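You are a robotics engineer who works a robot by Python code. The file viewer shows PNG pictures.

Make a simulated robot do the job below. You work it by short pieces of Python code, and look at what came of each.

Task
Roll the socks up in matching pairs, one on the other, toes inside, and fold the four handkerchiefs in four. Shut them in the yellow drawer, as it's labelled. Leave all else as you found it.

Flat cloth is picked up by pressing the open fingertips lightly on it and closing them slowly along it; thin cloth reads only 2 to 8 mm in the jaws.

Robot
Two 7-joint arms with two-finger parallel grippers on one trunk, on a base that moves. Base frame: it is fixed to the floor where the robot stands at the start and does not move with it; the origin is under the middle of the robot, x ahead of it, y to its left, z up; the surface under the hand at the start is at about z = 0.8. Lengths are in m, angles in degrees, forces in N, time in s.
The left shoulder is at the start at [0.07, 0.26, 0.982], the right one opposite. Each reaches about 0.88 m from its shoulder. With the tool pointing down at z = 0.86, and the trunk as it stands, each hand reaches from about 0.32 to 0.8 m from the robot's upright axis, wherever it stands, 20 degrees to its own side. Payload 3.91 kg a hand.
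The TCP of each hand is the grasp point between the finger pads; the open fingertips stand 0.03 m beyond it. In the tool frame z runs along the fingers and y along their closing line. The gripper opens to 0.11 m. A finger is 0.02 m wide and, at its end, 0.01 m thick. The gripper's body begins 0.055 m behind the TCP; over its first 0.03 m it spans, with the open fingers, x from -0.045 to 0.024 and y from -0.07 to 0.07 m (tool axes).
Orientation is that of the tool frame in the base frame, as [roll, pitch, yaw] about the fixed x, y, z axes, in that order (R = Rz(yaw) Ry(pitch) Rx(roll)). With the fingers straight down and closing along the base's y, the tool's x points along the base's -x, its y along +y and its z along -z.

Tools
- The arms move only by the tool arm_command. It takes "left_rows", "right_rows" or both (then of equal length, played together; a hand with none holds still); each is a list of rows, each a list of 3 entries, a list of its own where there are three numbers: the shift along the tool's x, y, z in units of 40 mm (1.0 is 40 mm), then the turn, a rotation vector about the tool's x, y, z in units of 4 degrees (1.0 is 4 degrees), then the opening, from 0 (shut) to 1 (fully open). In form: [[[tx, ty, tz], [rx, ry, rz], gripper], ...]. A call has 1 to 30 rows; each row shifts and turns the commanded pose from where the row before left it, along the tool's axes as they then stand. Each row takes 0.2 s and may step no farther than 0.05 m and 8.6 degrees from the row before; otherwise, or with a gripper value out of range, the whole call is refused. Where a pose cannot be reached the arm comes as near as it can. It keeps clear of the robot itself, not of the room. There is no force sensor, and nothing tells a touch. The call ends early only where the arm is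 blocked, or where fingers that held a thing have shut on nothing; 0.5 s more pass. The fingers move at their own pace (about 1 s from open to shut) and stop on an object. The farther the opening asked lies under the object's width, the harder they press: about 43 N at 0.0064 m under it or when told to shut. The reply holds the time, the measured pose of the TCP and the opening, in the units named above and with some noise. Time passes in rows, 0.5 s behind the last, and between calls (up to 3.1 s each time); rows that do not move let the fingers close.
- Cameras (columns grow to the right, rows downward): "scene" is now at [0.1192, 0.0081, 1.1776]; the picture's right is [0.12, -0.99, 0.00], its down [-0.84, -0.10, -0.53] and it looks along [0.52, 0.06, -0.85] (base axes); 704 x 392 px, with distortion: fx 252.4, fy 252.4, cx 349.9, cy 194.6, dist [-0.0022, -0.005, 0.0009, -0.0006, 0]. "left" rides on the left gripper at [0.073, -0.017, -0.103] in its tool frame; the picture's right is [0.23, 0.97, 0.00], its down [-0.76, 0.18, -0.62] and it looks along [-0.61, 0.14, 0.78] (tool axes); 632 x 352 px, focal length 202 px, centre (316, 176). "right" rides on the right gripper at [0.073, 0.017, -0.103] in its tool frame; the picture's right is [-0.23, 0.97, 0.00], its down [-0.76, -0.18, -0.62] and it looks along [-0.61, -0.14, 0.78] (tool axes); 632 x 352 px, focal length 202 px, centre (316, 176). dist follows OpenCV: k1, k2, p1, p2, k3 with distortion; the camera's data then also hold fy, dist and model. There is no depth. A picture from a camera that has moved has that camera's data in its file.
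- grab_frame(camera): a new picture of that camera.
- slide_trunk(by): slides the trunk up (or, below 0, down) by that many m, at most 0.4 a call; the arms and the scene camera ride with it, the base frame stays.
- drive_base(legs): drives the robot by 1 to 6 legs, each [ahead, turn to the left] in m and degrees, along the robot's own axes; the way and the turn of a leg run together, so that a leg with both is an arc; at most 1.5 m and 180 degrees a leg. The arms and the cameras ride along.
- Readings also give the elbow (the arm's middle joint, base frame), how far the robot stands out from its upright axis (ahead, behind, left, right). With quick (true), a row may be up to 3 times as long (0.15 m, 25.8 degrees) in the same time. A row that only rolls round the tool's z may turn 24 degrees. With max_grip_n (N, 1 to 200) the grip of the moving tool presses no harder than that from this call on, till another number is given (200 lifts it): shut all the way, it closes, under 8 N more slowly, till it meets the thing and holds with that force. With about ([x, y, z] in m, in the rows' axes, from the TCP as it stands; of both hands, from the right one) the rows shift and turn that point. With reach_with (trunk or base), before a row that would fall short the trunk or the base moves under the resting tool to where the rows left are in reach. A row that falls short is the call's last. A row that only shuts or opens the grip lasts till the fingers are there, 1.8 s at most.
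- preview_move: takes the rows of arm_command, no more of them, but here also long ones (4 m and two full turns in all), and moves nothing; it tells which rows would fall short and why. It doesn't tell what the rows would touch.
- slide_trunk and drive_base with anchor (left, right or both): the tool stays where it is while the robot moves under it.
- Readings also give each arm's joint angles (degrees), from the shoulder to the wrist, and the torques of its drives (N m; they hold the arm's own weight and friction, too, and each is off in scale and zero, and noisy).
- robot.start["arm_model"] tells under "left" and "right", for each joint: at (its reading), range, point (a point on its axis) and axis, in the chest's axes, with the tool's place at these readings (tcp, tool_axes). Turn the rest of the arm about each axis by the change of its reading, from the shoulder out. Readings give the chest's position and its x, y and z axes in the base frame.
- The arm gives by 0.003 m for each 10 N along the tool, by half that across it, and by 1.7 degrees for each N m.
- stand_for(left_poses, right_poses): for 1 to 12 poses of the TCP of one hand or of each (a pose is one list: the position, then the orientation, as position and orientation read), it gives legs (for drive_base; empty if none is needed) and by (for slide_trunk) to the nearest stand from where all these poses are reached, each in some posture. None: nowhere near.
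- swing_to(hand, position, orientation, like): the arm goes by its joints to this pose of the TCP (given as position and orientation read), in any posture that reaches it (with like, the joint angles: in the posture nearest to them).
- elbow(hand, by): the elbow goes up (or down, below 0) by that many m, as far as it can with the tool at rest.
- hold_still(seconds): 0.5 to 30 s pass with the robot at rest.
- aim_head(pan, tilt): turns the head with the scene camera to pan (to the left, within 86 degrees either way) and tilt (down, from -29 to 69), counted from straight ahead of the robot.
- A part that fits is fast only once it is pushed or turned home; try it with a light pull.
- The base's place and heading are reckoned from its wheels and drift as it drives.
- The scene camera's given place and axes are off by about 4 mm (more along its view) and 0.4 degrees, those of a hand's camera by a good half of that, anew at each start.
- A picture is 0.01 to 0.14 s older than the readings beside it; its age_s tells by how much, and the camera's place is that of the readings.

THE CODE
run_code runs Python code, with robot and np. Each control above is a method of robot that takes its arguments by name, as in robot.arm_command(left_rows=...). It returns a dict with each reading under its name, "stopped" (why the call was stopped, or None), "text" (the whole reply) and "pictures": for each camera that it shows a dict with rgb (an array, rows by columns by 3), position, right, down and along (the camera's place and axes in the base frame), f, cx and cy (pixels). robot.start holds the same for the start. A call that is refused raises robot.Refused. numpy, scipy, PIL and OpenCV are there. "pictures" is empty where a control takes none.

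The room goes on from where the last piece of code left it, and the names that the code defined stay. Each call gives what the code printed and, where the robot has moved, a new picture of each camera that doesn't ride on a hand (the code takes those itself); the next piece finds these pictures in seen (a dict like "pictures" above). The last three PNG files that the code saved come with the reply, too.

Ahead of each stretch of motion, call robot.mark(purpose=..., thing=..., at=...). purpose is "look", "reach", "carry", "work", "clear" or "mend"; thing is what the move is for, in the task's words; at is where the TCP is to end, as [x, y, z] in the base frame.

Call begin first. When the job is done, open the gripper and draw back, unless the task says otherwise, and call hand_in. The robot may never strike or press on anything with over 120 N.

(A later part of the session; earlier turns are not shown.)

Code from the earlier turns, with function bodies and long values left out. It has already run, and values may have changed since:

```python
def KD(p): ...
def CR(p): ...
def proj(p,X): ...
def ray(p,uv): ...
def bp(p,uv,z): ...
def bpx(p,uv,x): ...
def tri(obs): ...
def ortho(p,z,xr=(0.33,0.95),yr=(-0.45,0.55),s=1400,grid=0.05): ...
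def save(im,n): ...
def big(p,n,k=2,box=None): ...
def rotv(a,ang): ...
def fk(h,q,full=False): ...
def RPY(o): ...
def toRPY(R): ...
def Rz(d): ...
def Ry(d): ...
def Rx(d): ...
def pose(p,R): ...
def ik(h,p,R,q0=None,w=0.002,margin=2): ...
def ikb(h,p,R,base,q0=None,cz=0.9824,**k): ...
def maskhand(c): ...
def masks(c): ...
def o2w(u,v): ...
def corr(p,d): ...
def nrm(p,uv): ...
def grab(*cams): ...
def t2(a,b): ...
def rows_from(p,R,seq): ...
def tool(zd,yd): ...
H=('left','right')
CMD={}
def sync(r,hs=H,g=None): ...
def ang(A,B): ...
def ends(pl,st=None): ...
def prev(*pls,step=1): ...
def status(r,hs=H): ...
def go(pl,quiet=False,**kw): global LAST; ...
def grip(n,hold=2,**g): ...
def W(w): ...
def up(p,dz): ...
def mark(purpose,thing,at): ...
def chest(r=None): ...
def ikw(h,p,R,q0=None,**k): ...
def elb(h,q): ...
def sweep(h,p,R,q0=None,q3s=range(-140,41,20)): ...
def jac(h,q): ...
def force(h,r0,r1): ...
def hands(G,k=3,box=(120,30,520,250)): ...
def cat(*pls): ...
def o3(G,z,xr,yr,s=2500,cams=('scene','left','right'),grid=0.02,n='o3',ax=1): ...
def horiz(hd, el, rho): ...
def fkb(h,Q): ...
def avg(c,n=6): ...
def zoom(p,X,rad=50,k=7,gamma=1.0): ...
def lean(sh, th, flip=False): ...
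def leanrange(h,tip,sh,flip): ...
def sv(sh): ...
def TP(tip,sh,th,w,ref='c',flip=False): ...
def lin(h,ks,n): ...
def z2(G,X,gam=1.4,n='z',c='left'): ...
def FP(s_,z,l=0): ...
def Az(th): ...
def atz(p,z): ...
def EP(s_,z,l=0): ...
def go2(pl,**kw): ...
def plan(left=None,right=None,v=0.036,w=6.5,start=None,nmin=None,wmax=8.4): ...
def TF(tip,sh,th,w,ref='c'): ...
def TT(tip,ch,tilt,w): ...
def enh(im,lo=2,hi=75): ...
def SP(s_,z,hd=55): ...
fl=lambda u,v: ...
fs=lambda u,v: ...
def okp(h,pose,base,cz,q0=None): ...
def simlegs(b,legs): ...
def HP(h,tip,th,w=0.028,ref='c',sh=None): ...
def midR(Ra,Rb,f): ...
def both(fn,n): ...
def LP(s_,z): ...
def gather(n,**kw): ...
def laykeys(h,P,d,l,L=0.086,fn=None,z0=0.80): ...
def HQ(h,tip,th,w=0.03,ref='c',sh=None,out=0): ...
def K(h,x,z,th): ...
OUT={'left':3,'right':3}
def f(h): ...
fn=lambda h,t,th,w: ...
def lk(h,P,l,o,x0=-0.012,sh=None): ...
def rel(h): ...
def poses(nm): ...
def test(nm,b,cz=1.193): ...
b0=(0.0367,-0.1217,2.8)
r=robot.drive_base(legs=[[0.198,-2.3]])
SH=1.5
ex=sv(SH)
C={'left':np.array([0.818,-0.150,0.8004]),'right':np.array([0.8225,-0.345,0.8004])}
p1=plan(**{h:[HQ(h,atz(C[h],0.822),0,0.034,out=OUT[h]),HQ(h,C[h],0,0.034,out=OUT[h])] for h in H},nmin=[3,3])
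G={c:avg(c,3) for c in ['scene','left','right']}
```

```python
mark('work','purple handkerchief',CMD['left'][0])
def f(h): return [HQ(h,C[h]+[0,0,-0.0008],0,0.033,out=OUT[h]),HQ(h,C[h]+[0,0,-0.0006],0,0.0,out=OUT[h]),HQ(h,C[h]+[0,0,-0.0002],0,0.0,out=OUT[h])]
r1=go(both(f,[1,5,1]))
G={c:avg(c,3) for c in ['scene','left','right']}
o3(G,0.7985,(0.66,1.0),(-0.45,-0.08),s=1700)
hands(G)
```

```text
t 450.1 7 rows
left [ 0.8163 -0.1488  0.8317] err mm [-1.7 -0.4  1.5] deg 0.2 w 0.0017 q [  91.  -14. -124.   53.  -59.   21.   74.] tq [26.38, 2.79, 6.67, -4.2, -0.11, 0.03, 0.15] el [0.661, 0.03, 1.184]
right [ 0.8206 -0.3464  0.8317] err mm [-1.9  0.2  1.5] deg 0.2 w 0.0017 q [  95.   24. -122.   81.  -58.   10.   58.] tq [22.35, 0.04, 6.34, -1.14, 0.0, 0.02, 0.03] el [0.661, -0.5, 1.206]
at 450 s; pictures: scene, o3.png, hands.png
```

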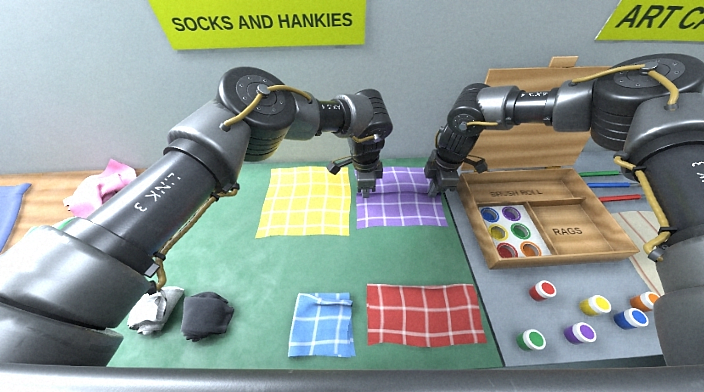

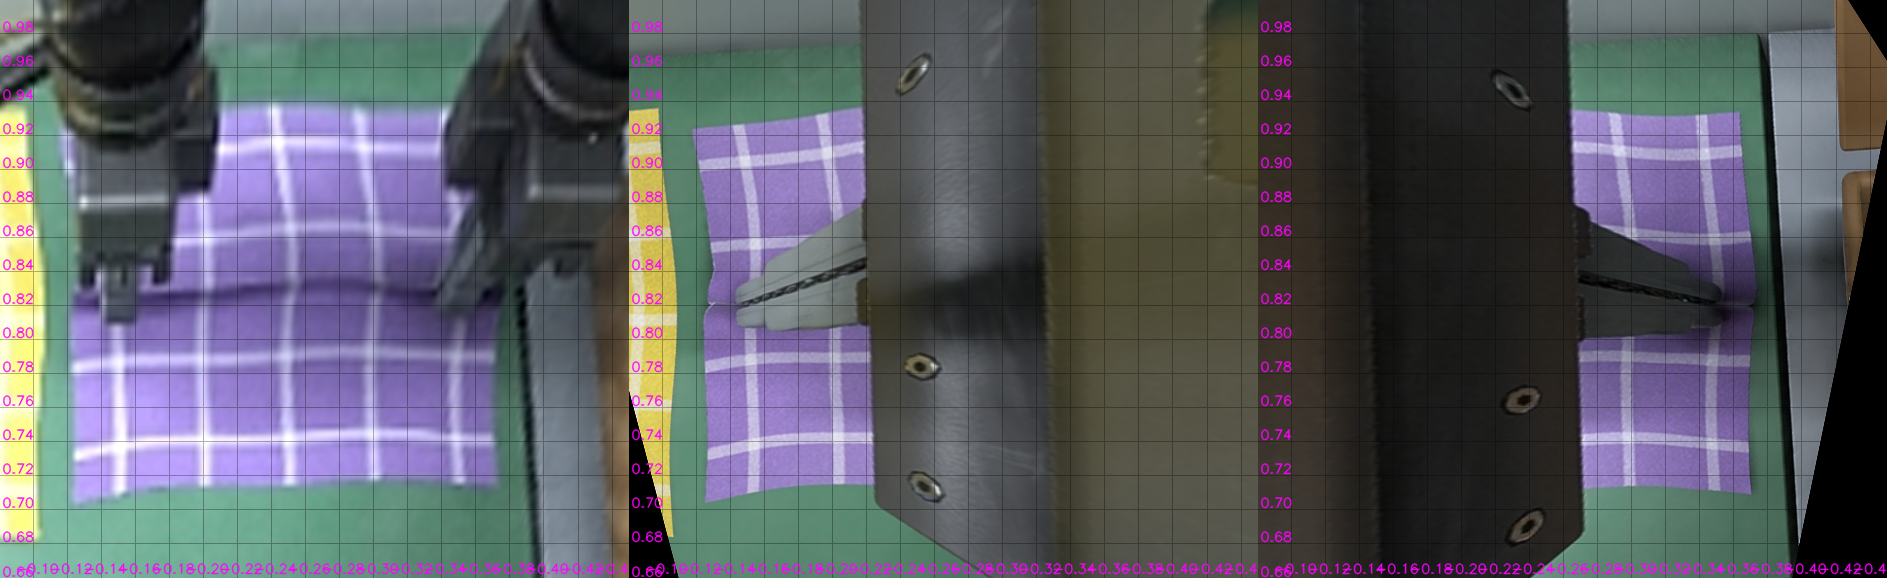

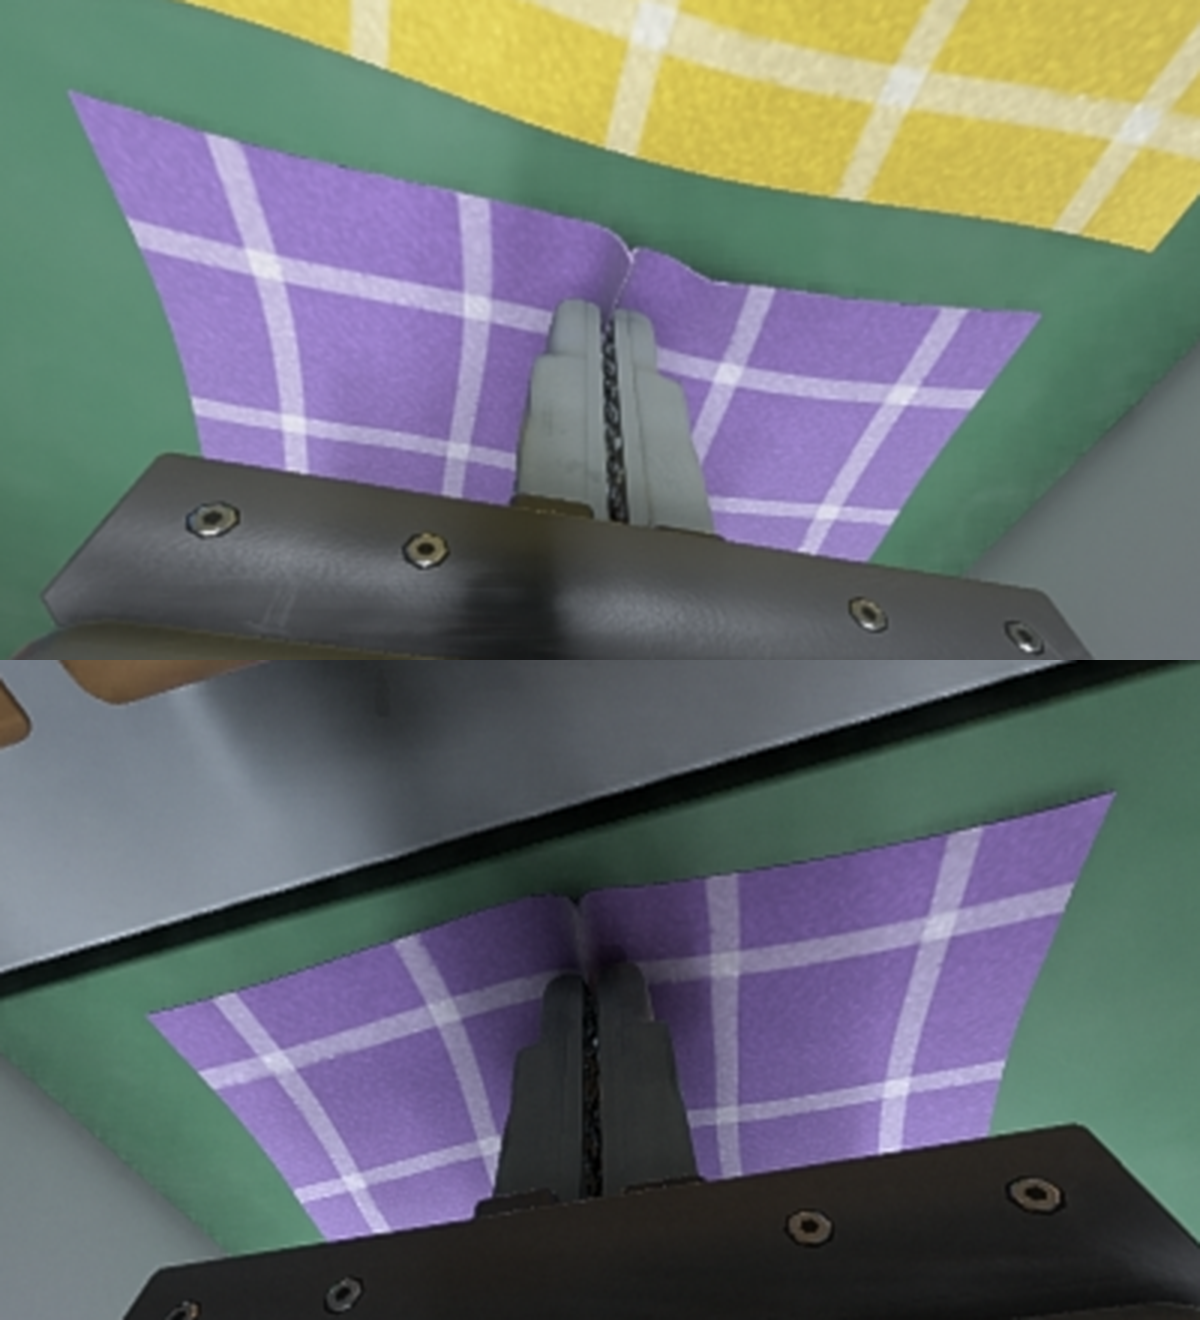

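```python
P={'left':np.array([0.588,-0.1515,0.0]),'right':np.array([0.592,-0.345,0.0])}
p1=plan(**{h:[HQ(h,C[h]+[-0.006,0,0.06],0,0,out=OUT[h]),HQ(h,atz((C[h]*0.75+P[h]*0.25),0.925),0,0,out=OUT[h]),HQ(h,P[h]+[0,0,0.926],8,0,out=OUT[h])] for h in H},v=0.034)
p2=plan(left=lk('left',P['left'],30,6),right=lk('right',P['right'],30,2),v=0.022,start=ends(p1))
prev(p1,p2)
mark('work','purple handkerchief',p1['left'][-1][0])
r1=go(p1)
G=grab()
big(G['scene'],'sc',4,(300,140,560,340))
hands(G)
```

```text
22 rows: every row is in reach
t 452.7 11 rows
left [ 0.5903 -0.1496  0.9562] err mm [-1.8  0.2  0.5] deg 0.2 w 0.0017 q [ 104.   -4. -100.  112.  -68.   14.  117.] tq [20.41, 3.77, 9.77, -3.47, 0.06, 0.44, 0.1] el [0.666, 0.093, 1.277]
right [ 0.5942 -0.3464  0.9571] err mm [-2.   0.   1.4] deg 0.1 w 0.0017 q [ 112.   38. -115.  137.  -66.   12.   95.] tq [14.89, -2.57, 5.55, -0.97, 0.04, 0.22, 0.04] el [0.604, -0.581, 1.3]
at 453 s; pictures: scene, sc.png, hands.png
```

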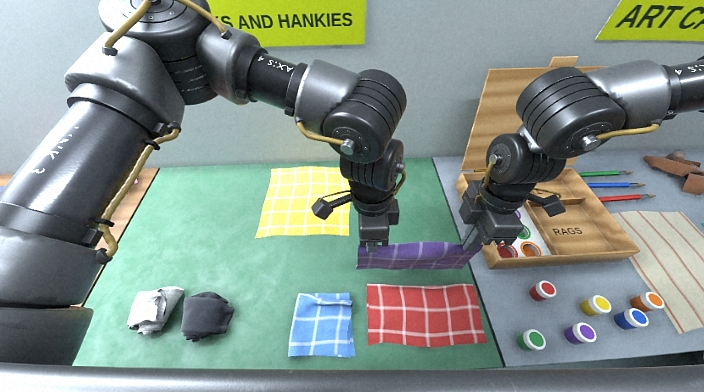

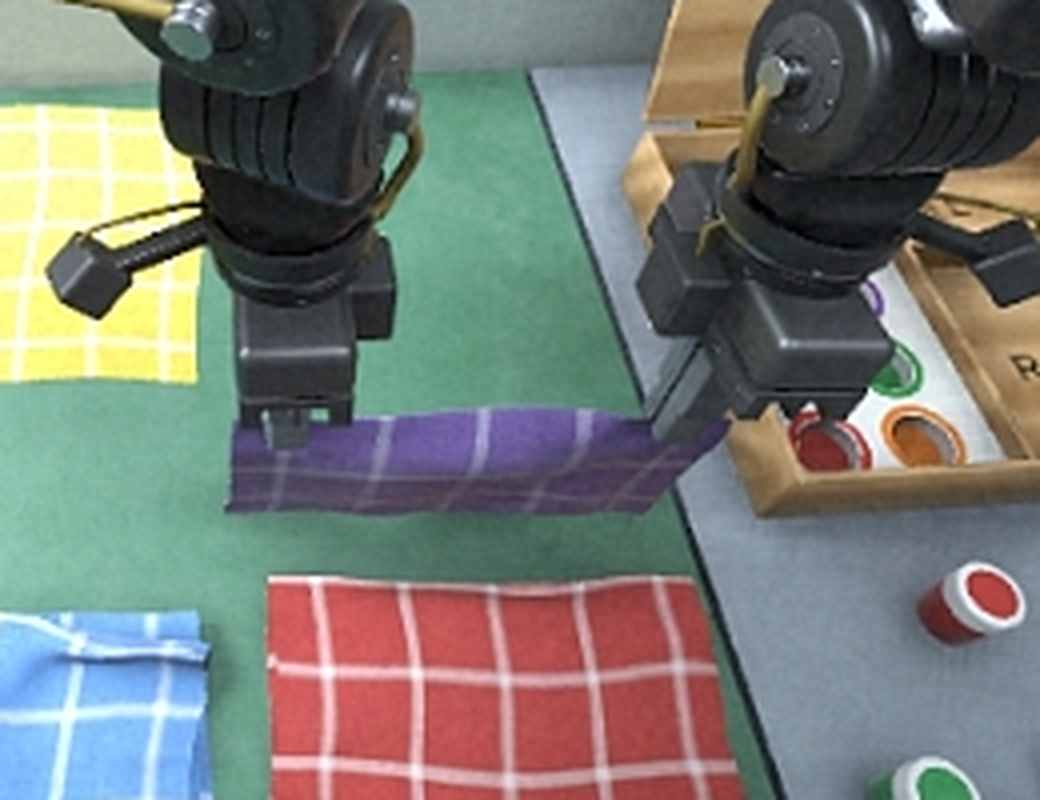

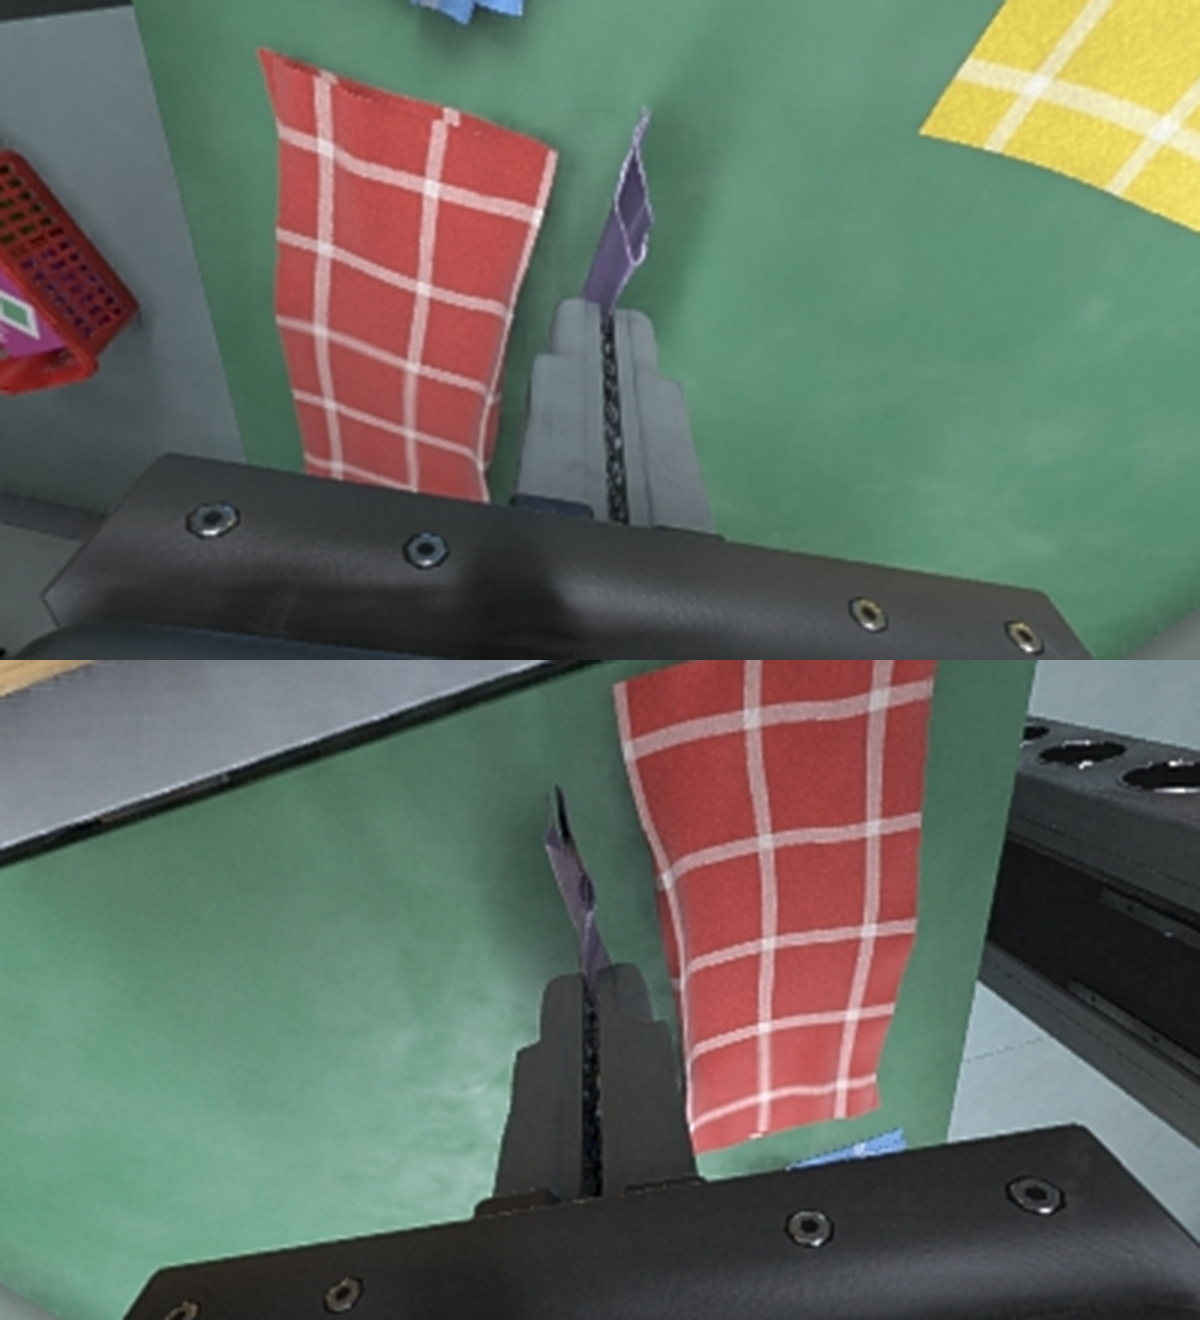

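```python
X0=-0.006
p2=plan(left=lk('left',P['left'],30,6,X0),right=lk('right',P['right'],30,2,X0),v=0.022)
prev(p2)
mark('work','purple handkerchief',p2['left'][-1][0])
r1=go(p2)
G=grab()
big(G['scene'],'sc',4,(300,140,560,340))
hands(G)
```

```text
11 rows: every row is in reach
t 456.8 11 rows
left [ 0.7167 -0.1457  0.8385] err mm [-2.2 -0.3  1.7] deg 0.4 w 0.0017 q [  90.  -14. -125.   53.  -65.   50.   69.] tq [26.32, 1.71, 6.25, -4.26, -0.36, 0.86, 0.16] el [0.6611, 0.032, 1.173]
right [ 0.7212 -0.3425  0.8382] err mm [-1.8 -0.   1.2] deg 0.4 w 0.0017 q [  95.   17. -129.   77.  -69.   38.   54.] tq [23.19, 0.41, 4.97, -1.44, -0.4, 0.37, 0.14] el [0.673, -0.461, 1.204]
at 457 s; pictures: scene, sc.png, hands.png
```

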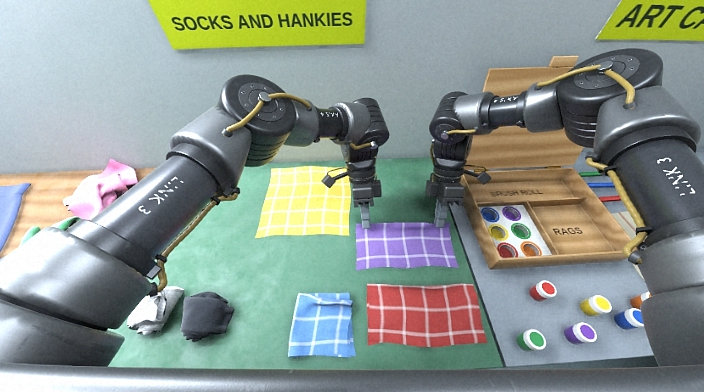

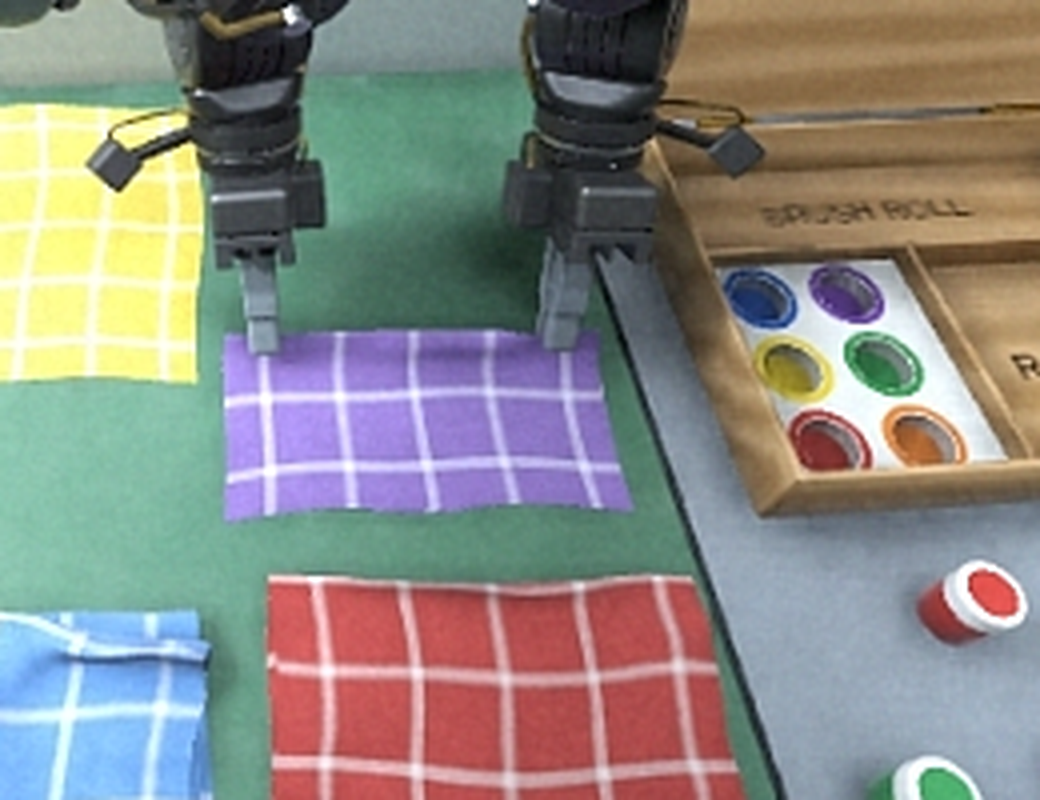

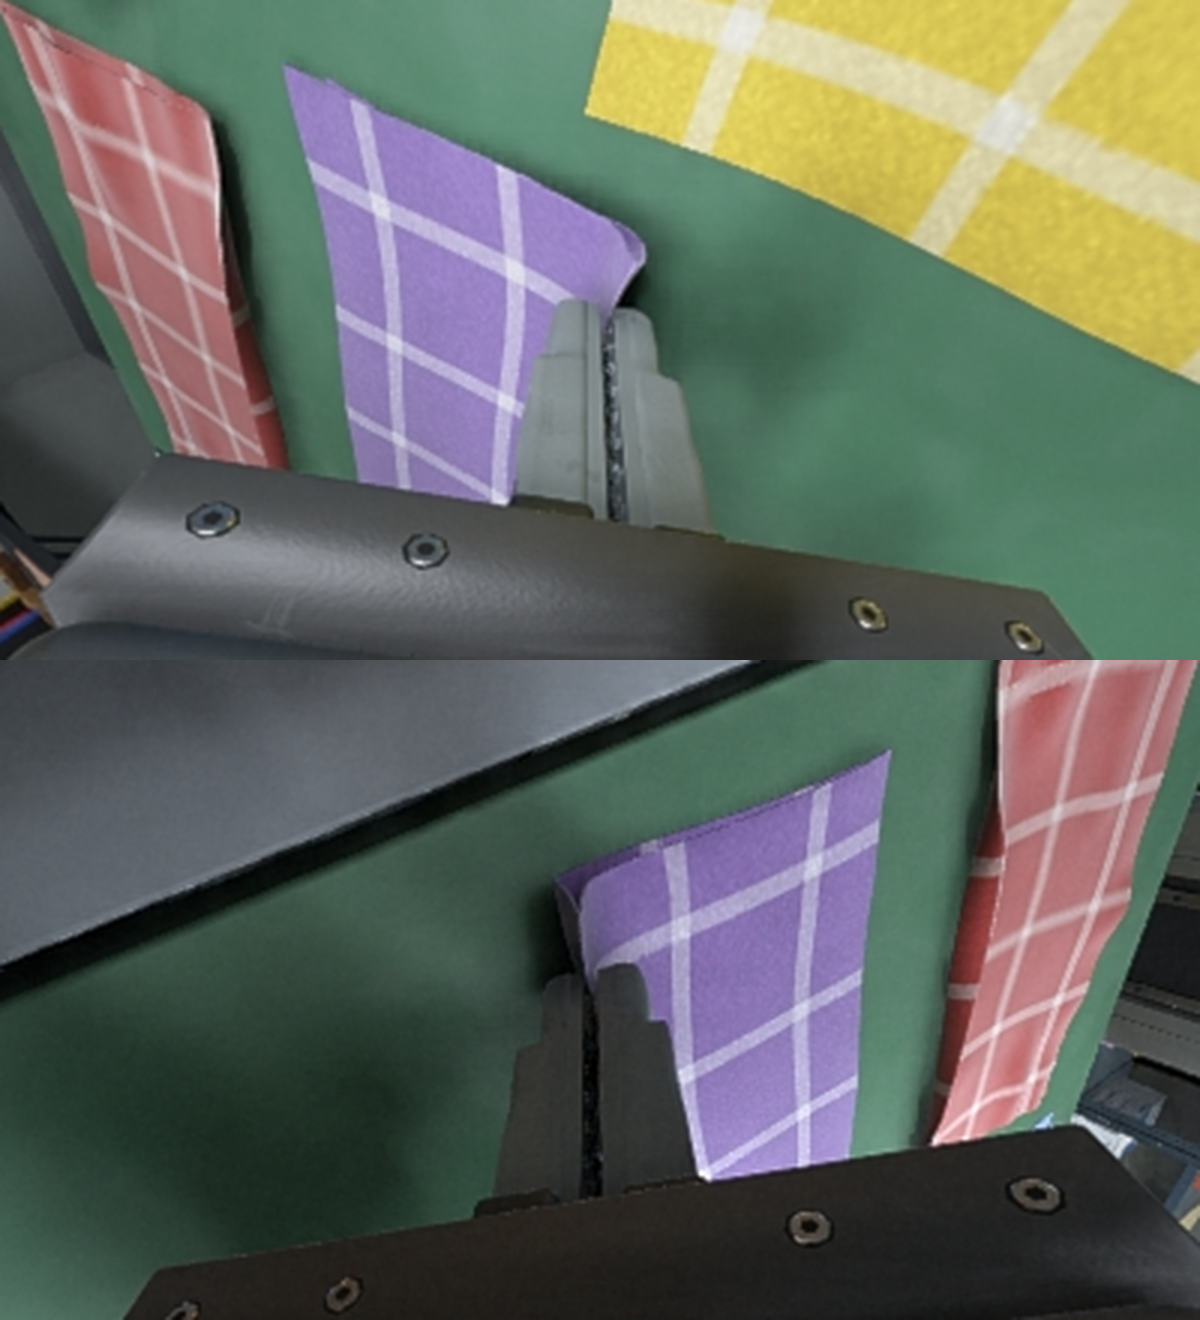

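```python
T0={h:P[h]+ex*(X0+0.122)+[0,0,0.811] for h in H}
LN={'left':(30,6),'right':(30,2)}
p1=both(rel,[2,3,2])
C={'left':np.array([0.805,0.124,0.8004]),'right':np.array([0.811,-0.074,0.8004])}
p2=plan(**{h:[HQ(h,T0[h]+ex*0.060+[0,0.01,0.016],0,0.040,out=3),HQ(h,atz(0.5*(T0[h]+ex*0.07+C[h]),0.85),0,0.036,out=3),HQ(h,atz(C[h],0.835),0,0.034,out=3)] for h in H},start=ends(p1),v=0.042)
prev(p1,p2)
mark('clear','purple handkerchief',p1['left'][-1][0]); go(p1,quiet=True)
mark('reach','yellow handkerchief',p2['left'][-1][0]); go(p2)
G={c:avg(c,3) for c in ['scene','left','right']}
o3(G,0.7985,(0.64,0.98),(-0.17,0.20),s=1700)
hands(G)
```

```text
16 rows: every row is in reach
t 462.3 9 rows
left [0.8031 0.1252 0.8662] err mm [-1.9 -0.4  1.2] deg 0.3 w 0.034 q [ 101.   25. -126.   88.  -56.   12.   64.] tq [26.47, 1.03, 8.99, -3.84, -0.14, 0.3, 0.15] el [0.649, 0.284, 1.244]
right [ 0.8094 -0.0755  0.8664] err mm [-1.6  0.1  1.4] deg 0.4 w 0.034 q [  95.  -11. -119.   59.  -63.   19.   74.] tq [22.85, 1.28, 5.5, -2.55, 0.15, 0.01, 0.0] el [0.668, -0.272, 1.209]
at 462 s; pictures: scene, o3.png, hands.png
```

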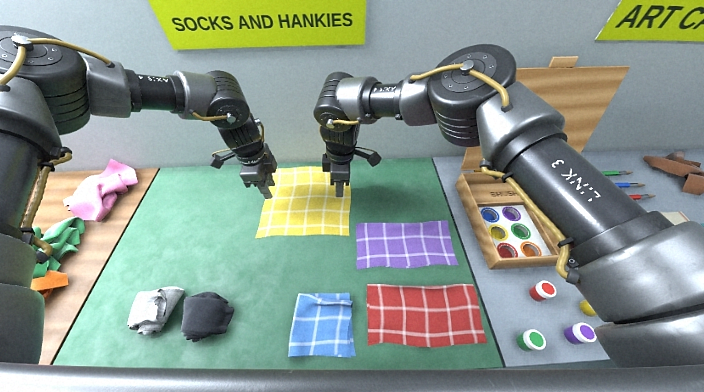

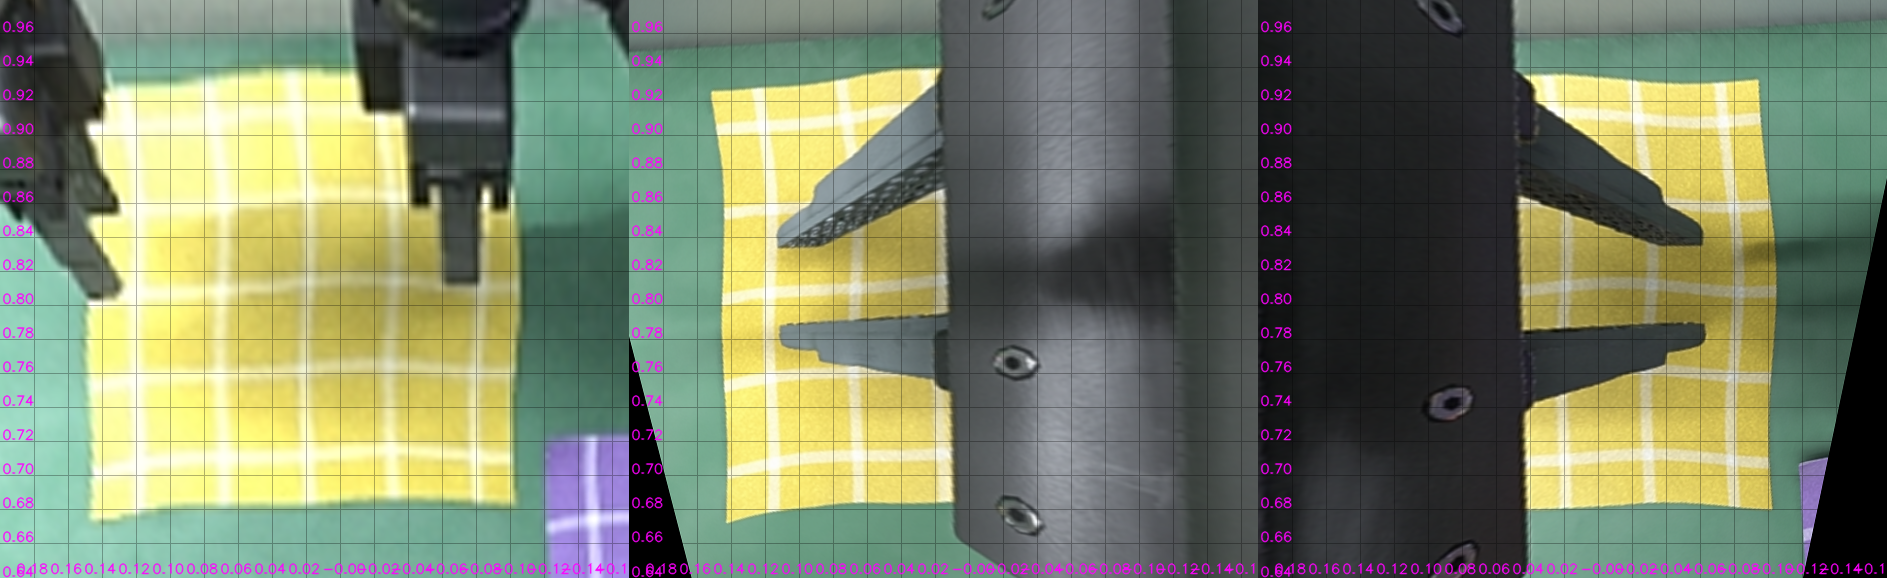

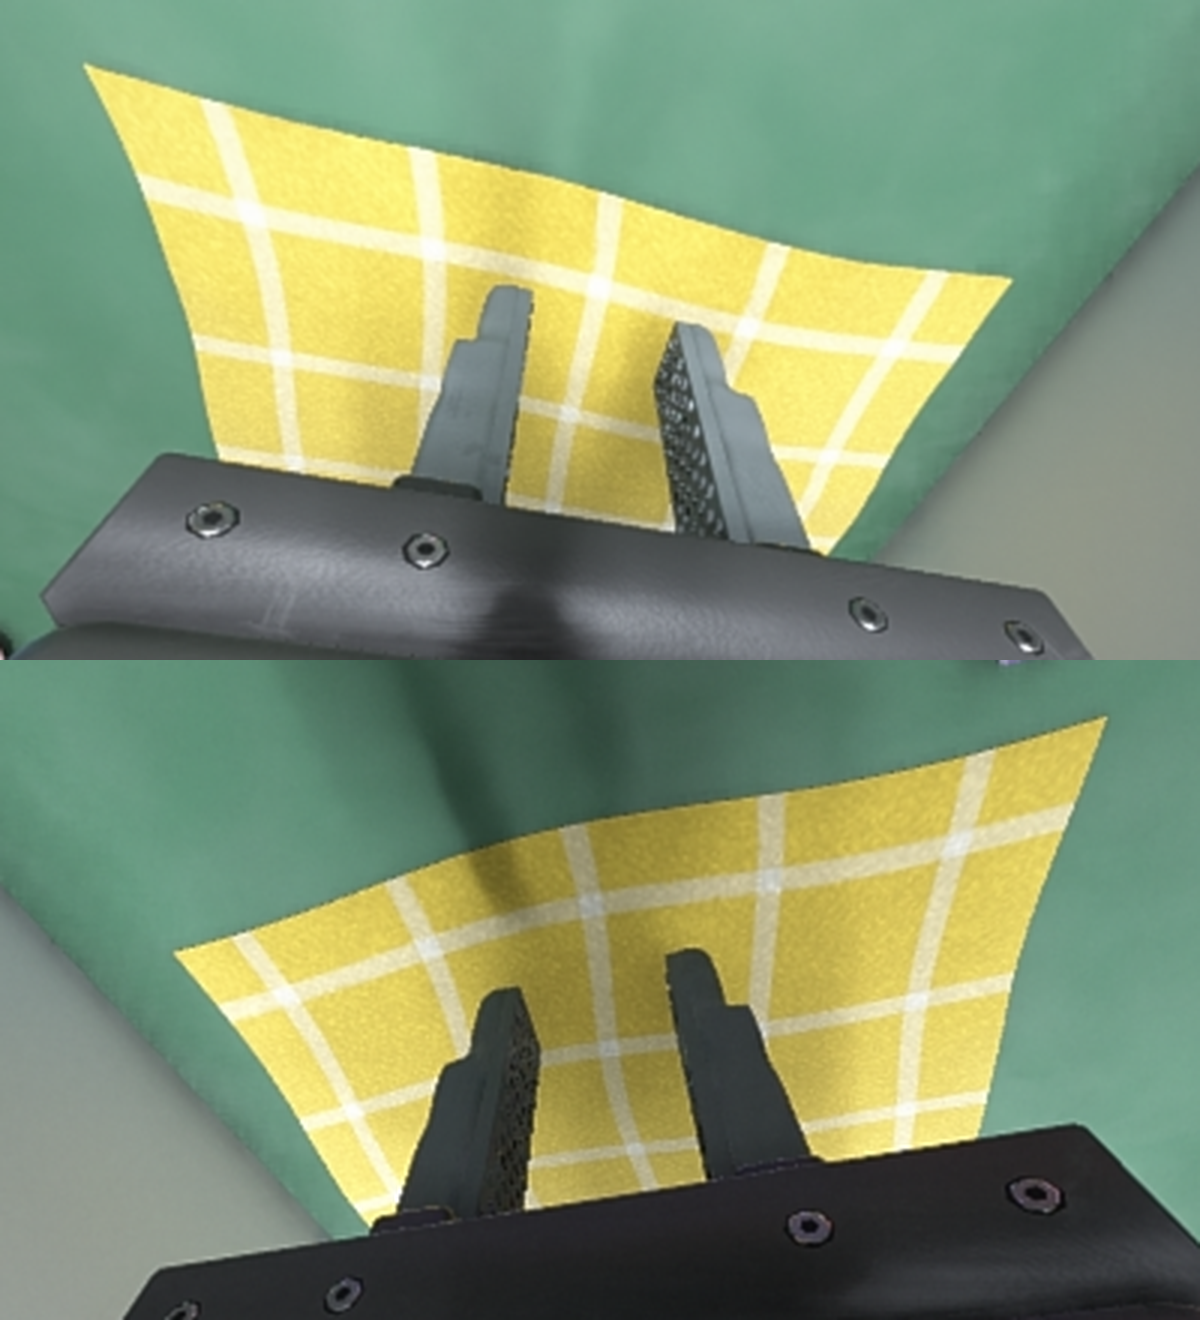

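```python
C={'left':np.array([0.8005,0.120,0.7996]),'right':np.array([0.808,-0.076,0.7995])}
p1=plan(**{h:[HQ(h,atz(C[h],0.812),0,0.034,out=OUT[h]),HQ(h,C[h],0,0.034,out=OUT[h])] for h in H},nmin=[2,2])
mark('reach','yellow handkerchief',p1['left'][-1][0])
r0=go(p1)
mark('work','yellow handkerchief',CMD['left'][0])
def f(h): return [HQ(h,C[h]+[0,0,-0.0003],0,0.026,out=OUT[h]),HQ(h,C[h]+[0,0,0.0006],0,0.0,out=OUT[h])]
r1=go(both(f,[1,3]))
G={c:avg(c,3) for c in ['scene','left','right']}
o3(G,0.7985,(0.64,0.98),(-0.17,0.20),s=1700)
hands(G)
```

```text
t 463.6 4 rows
left [0.7982 0.1214 0.8317] err mm [-2.3 -0.2  2.1] deg 0.2 w 0.034 q [  97.   24. -126.   86.  -54.   10.   64.] tq [25.21, 1.38, 8.26, -3.34, -0.12, 0.05, 0.15] el [0.653, 0.28, 1.219]
right [ 0.8063 -0.0776  0.8317] err mm [-1.7 -0.   2.2] deg 0.4 w 0.034 q [  91.  -12. -120.   58.  -61.   17.   73.] tq [20.9, -0.13, 4.68, -2.29, 0.17, 0.09, 0.02] el [0.668, -0.27, 1.184]
t 465.5 4 rows
left [0.7983 0.1212 0.8318] err mm [-2.2 -0.4  1.6] deg 0.3 w 0.0017 q [  97.   24. -126.   87.  -54.    9.   64.] tq [24.69, 2.15, 8.46, -3.53, -0.1, 0.1, 0.18] el [0.653, 0.28, 1.219]
right [ 0.8066 -0.0773  0.8318] err mm [-1.4  0.3  1.7] deg 0.3 w 0.0017 q [  91.  -12. -120.   57.  -61.   17.   73.] tq [22.01, 0.3, 5.07, -2.88, 0.23, -0.05, 0.11] el [0.667, -0.268, 1.184]
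at 466 s; pictures: scene, o3.png, hands.png
```

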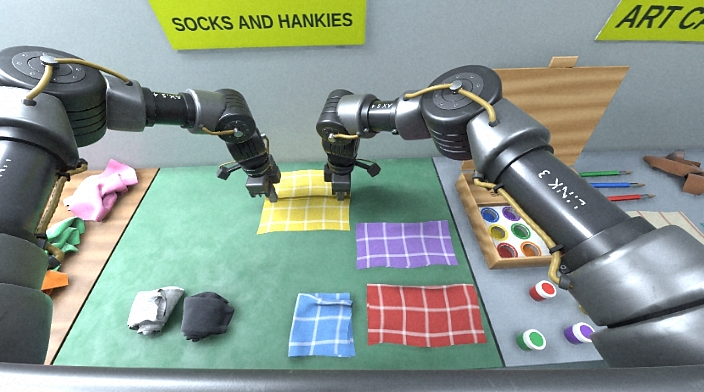

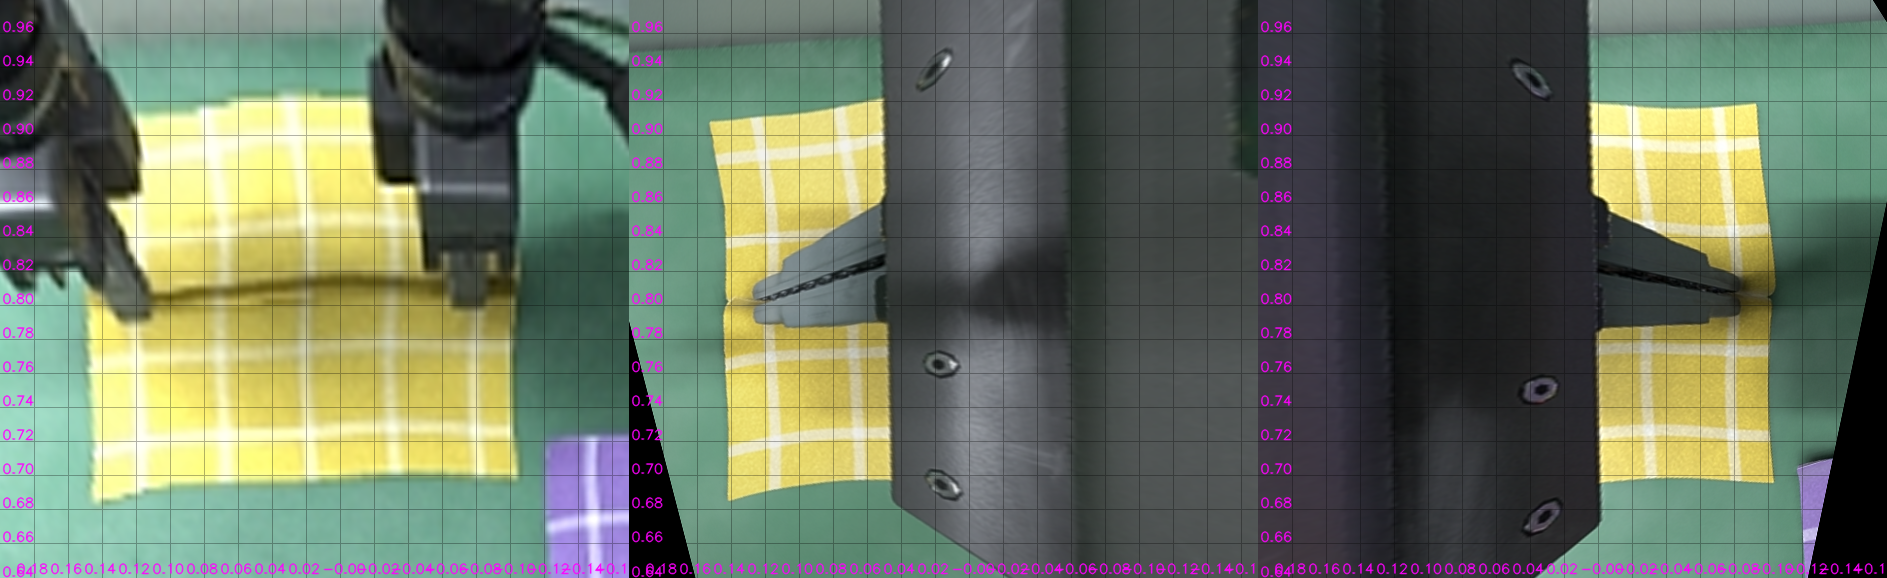

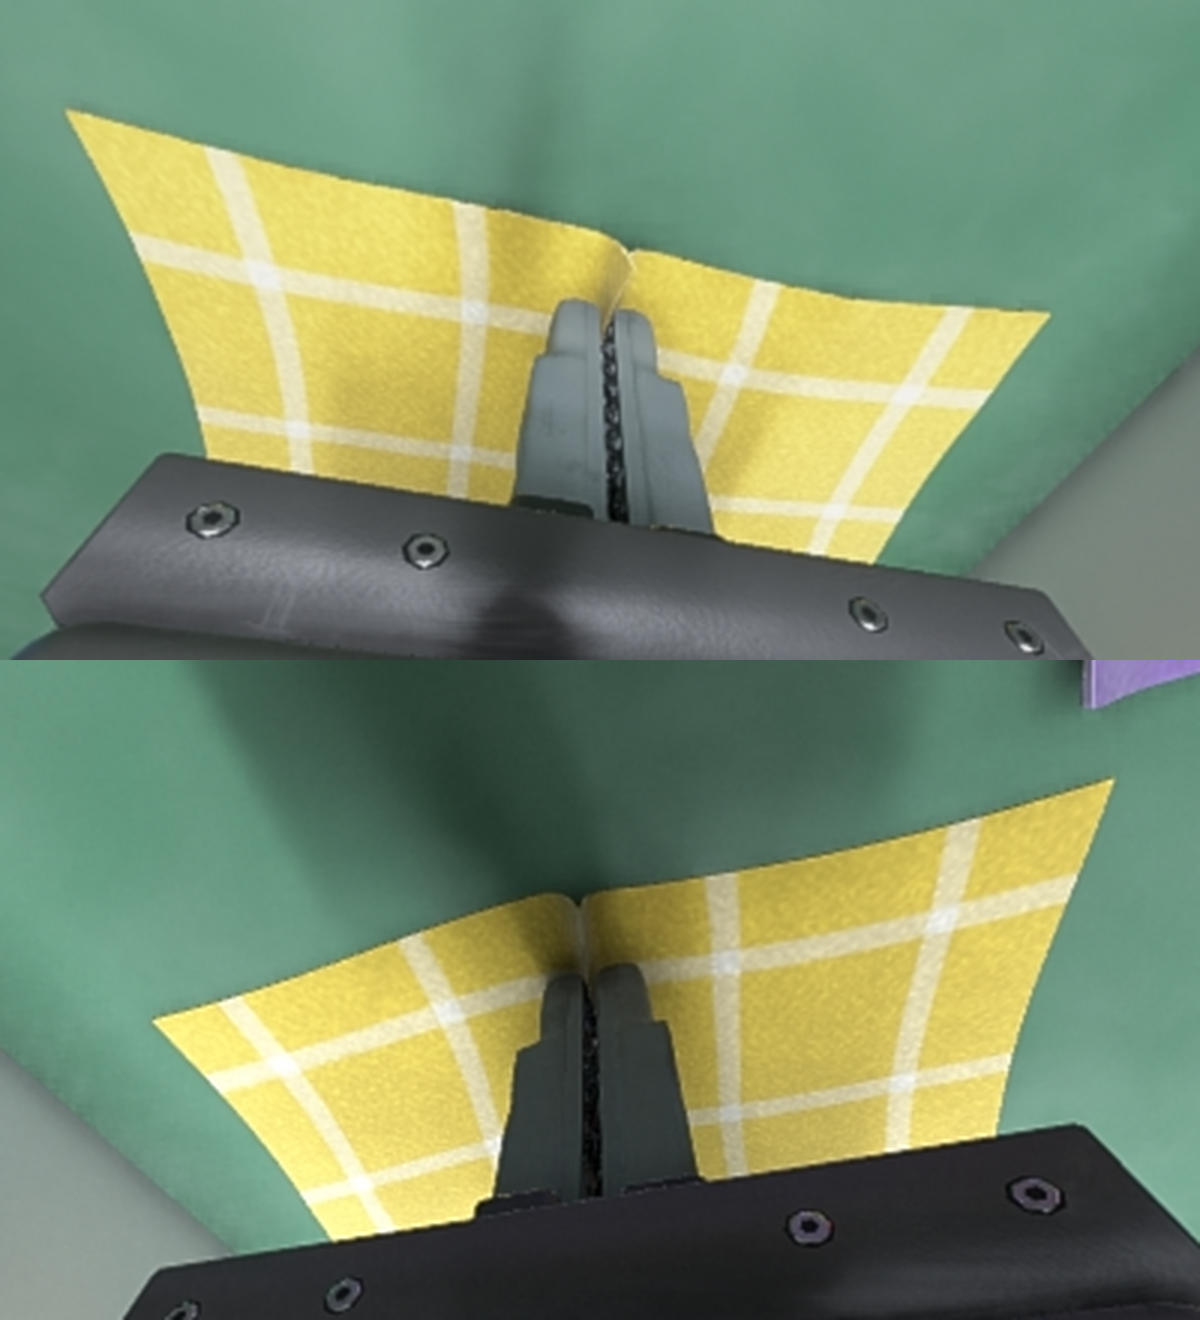

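```python
P={'left':np.array([0.580,0.1205,0.0]),'right':np.array([0.586,-0.074,0.0])}
p1=plan(**{h:[HQ(h,C[h]+[-0.006,0,0.06],0,0,out=OUT[h]),HQ(h,atz((C[h]*0.75+P[h]*0.25),0.925),0,0,out=OUT[h]),HQ(h,P[h]+[0,0,0.926],8,0,out=OUT[h])] for h in H},v=0.034)
X0=-0.004
p2=plan(left=lk('left',P['left'],30,2,X0),right=lk('right',P['right'],30,6,X0),v=0.022,start=ends(p1))
t=prev(p1,p2)
if 'every row' in t:
    mark('work','yellow handkerchief',p1['left'][-1][0])
    r1=go(p1)
    G=grab()
    big(G['scene'],'sc',4,(180,140,440,340))
    hands(G)
```

```text
22 rows: every row is in reach
t 468.2 11 rows
left [0.5817 0.1217 0.9564] err mm [-2.4 -0.5  0.7] deg 0.1 w 0.0017 q [ 115.   37. -119.  138.  -62.   10.   98.] tq [17.93, 0.2, 7.7, -3.07, -0.13, 0.47, 0.1] el [0.593, 0.353, 1.313]
right [ 0.5885 -0.0757  0.9567] err mm [-1.7 -0.3  1. ] deg 0.1 w 0.0017 q [102.  -4. -98. 111. -71.  14. 115.] tq [17.64, 1.92, 7.45, -1.44, 0.26, 0.16, 0.06] el [0.671, -0.318, 1.267]
at 469 s; pictures: scene, sc.png, hands.png
```

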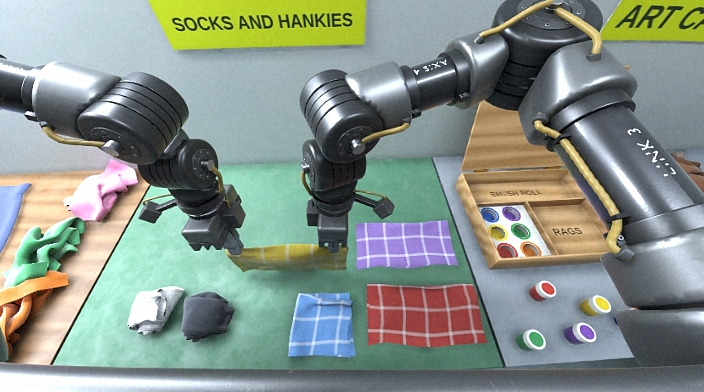

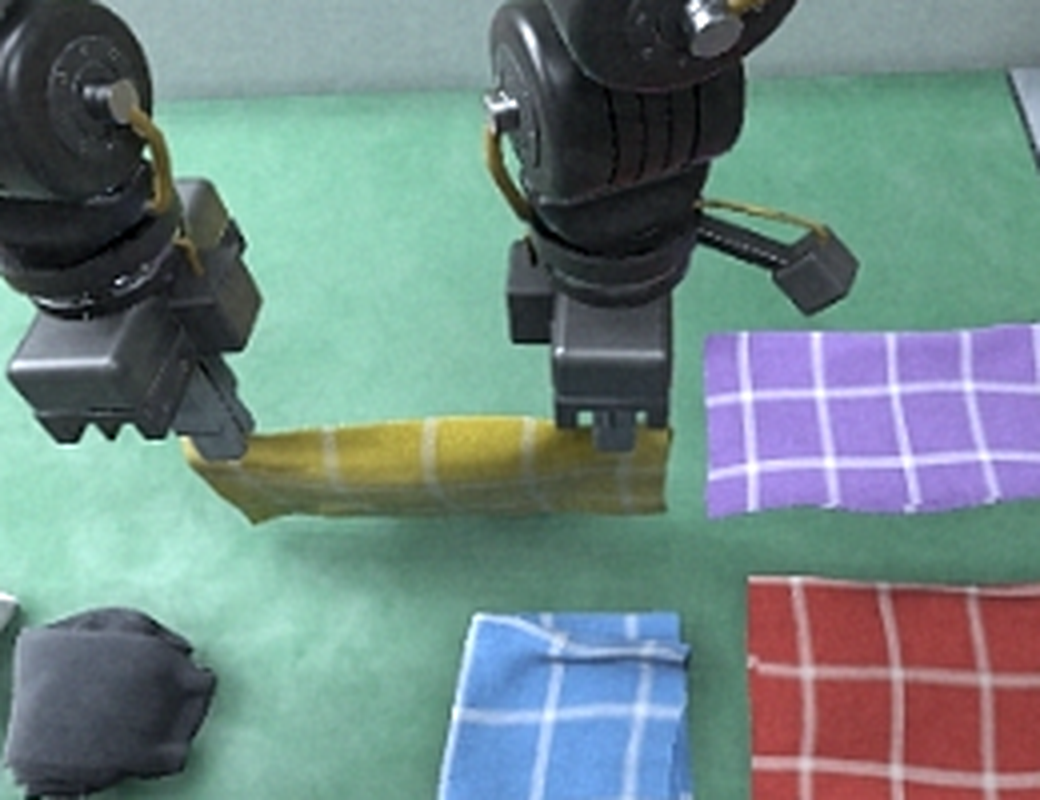

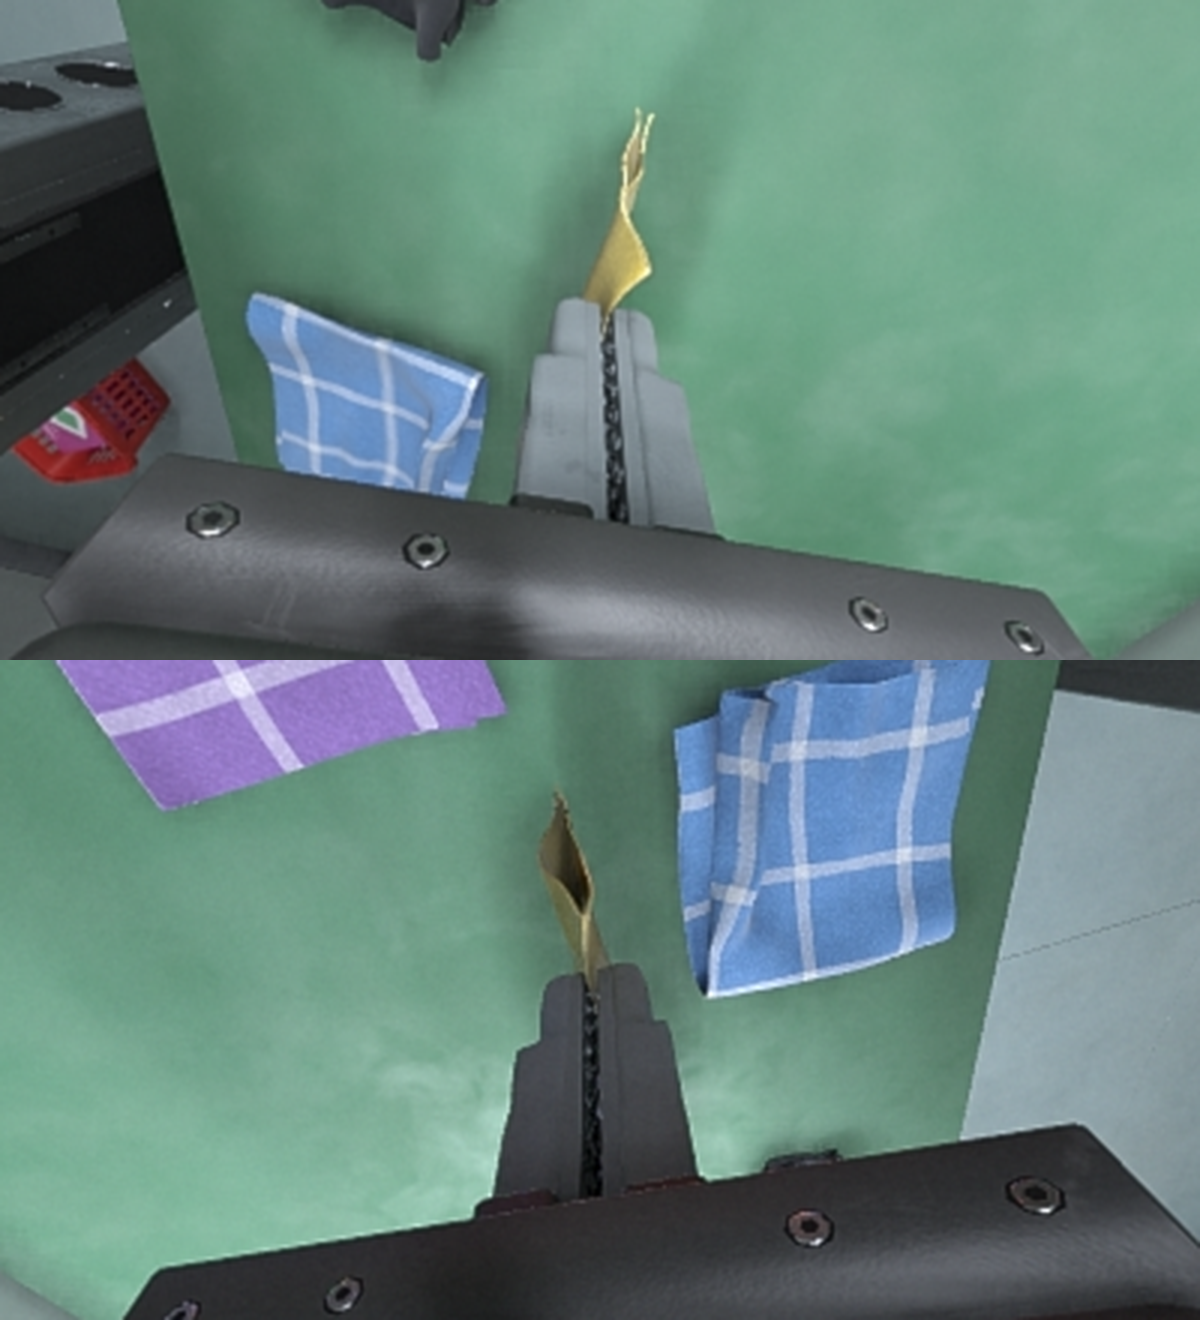

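```python
mark('work','yellow handkerchief',p2['left'][-1][0])
r1=go(p2)
G=grab()
big(G['scene'],'sc',4,(200,140,460,380))
hands(G)
```

```text
t 471.6 11 rows
left [0.7105 0.1246 0.838 ] err mm [-2.4 -0.3  1. ] deg 0.5 w 0.0017 q [  95.   19. -129.   80.  -68.   38.   57.] tq [25.35, 1.35, 7.07, -3.7, -0.49, 0.71, 0.11] el [0.663, 0.251, 1.206]
right [ 0.7179 -0.0733  0.8381] err mm [-1.1 -0.1  1.3] deg 0.4 w 0.0017 q [  89.  -16. -127.   49.  -66.   52.   66.] tq [21.38, -0.61, 4.18, -2.94, -0.05, 0.49, 0.02] el [0.657, -0.241, 1.17]
at 472 s; pictures: scene, sc.png, hands.png
```

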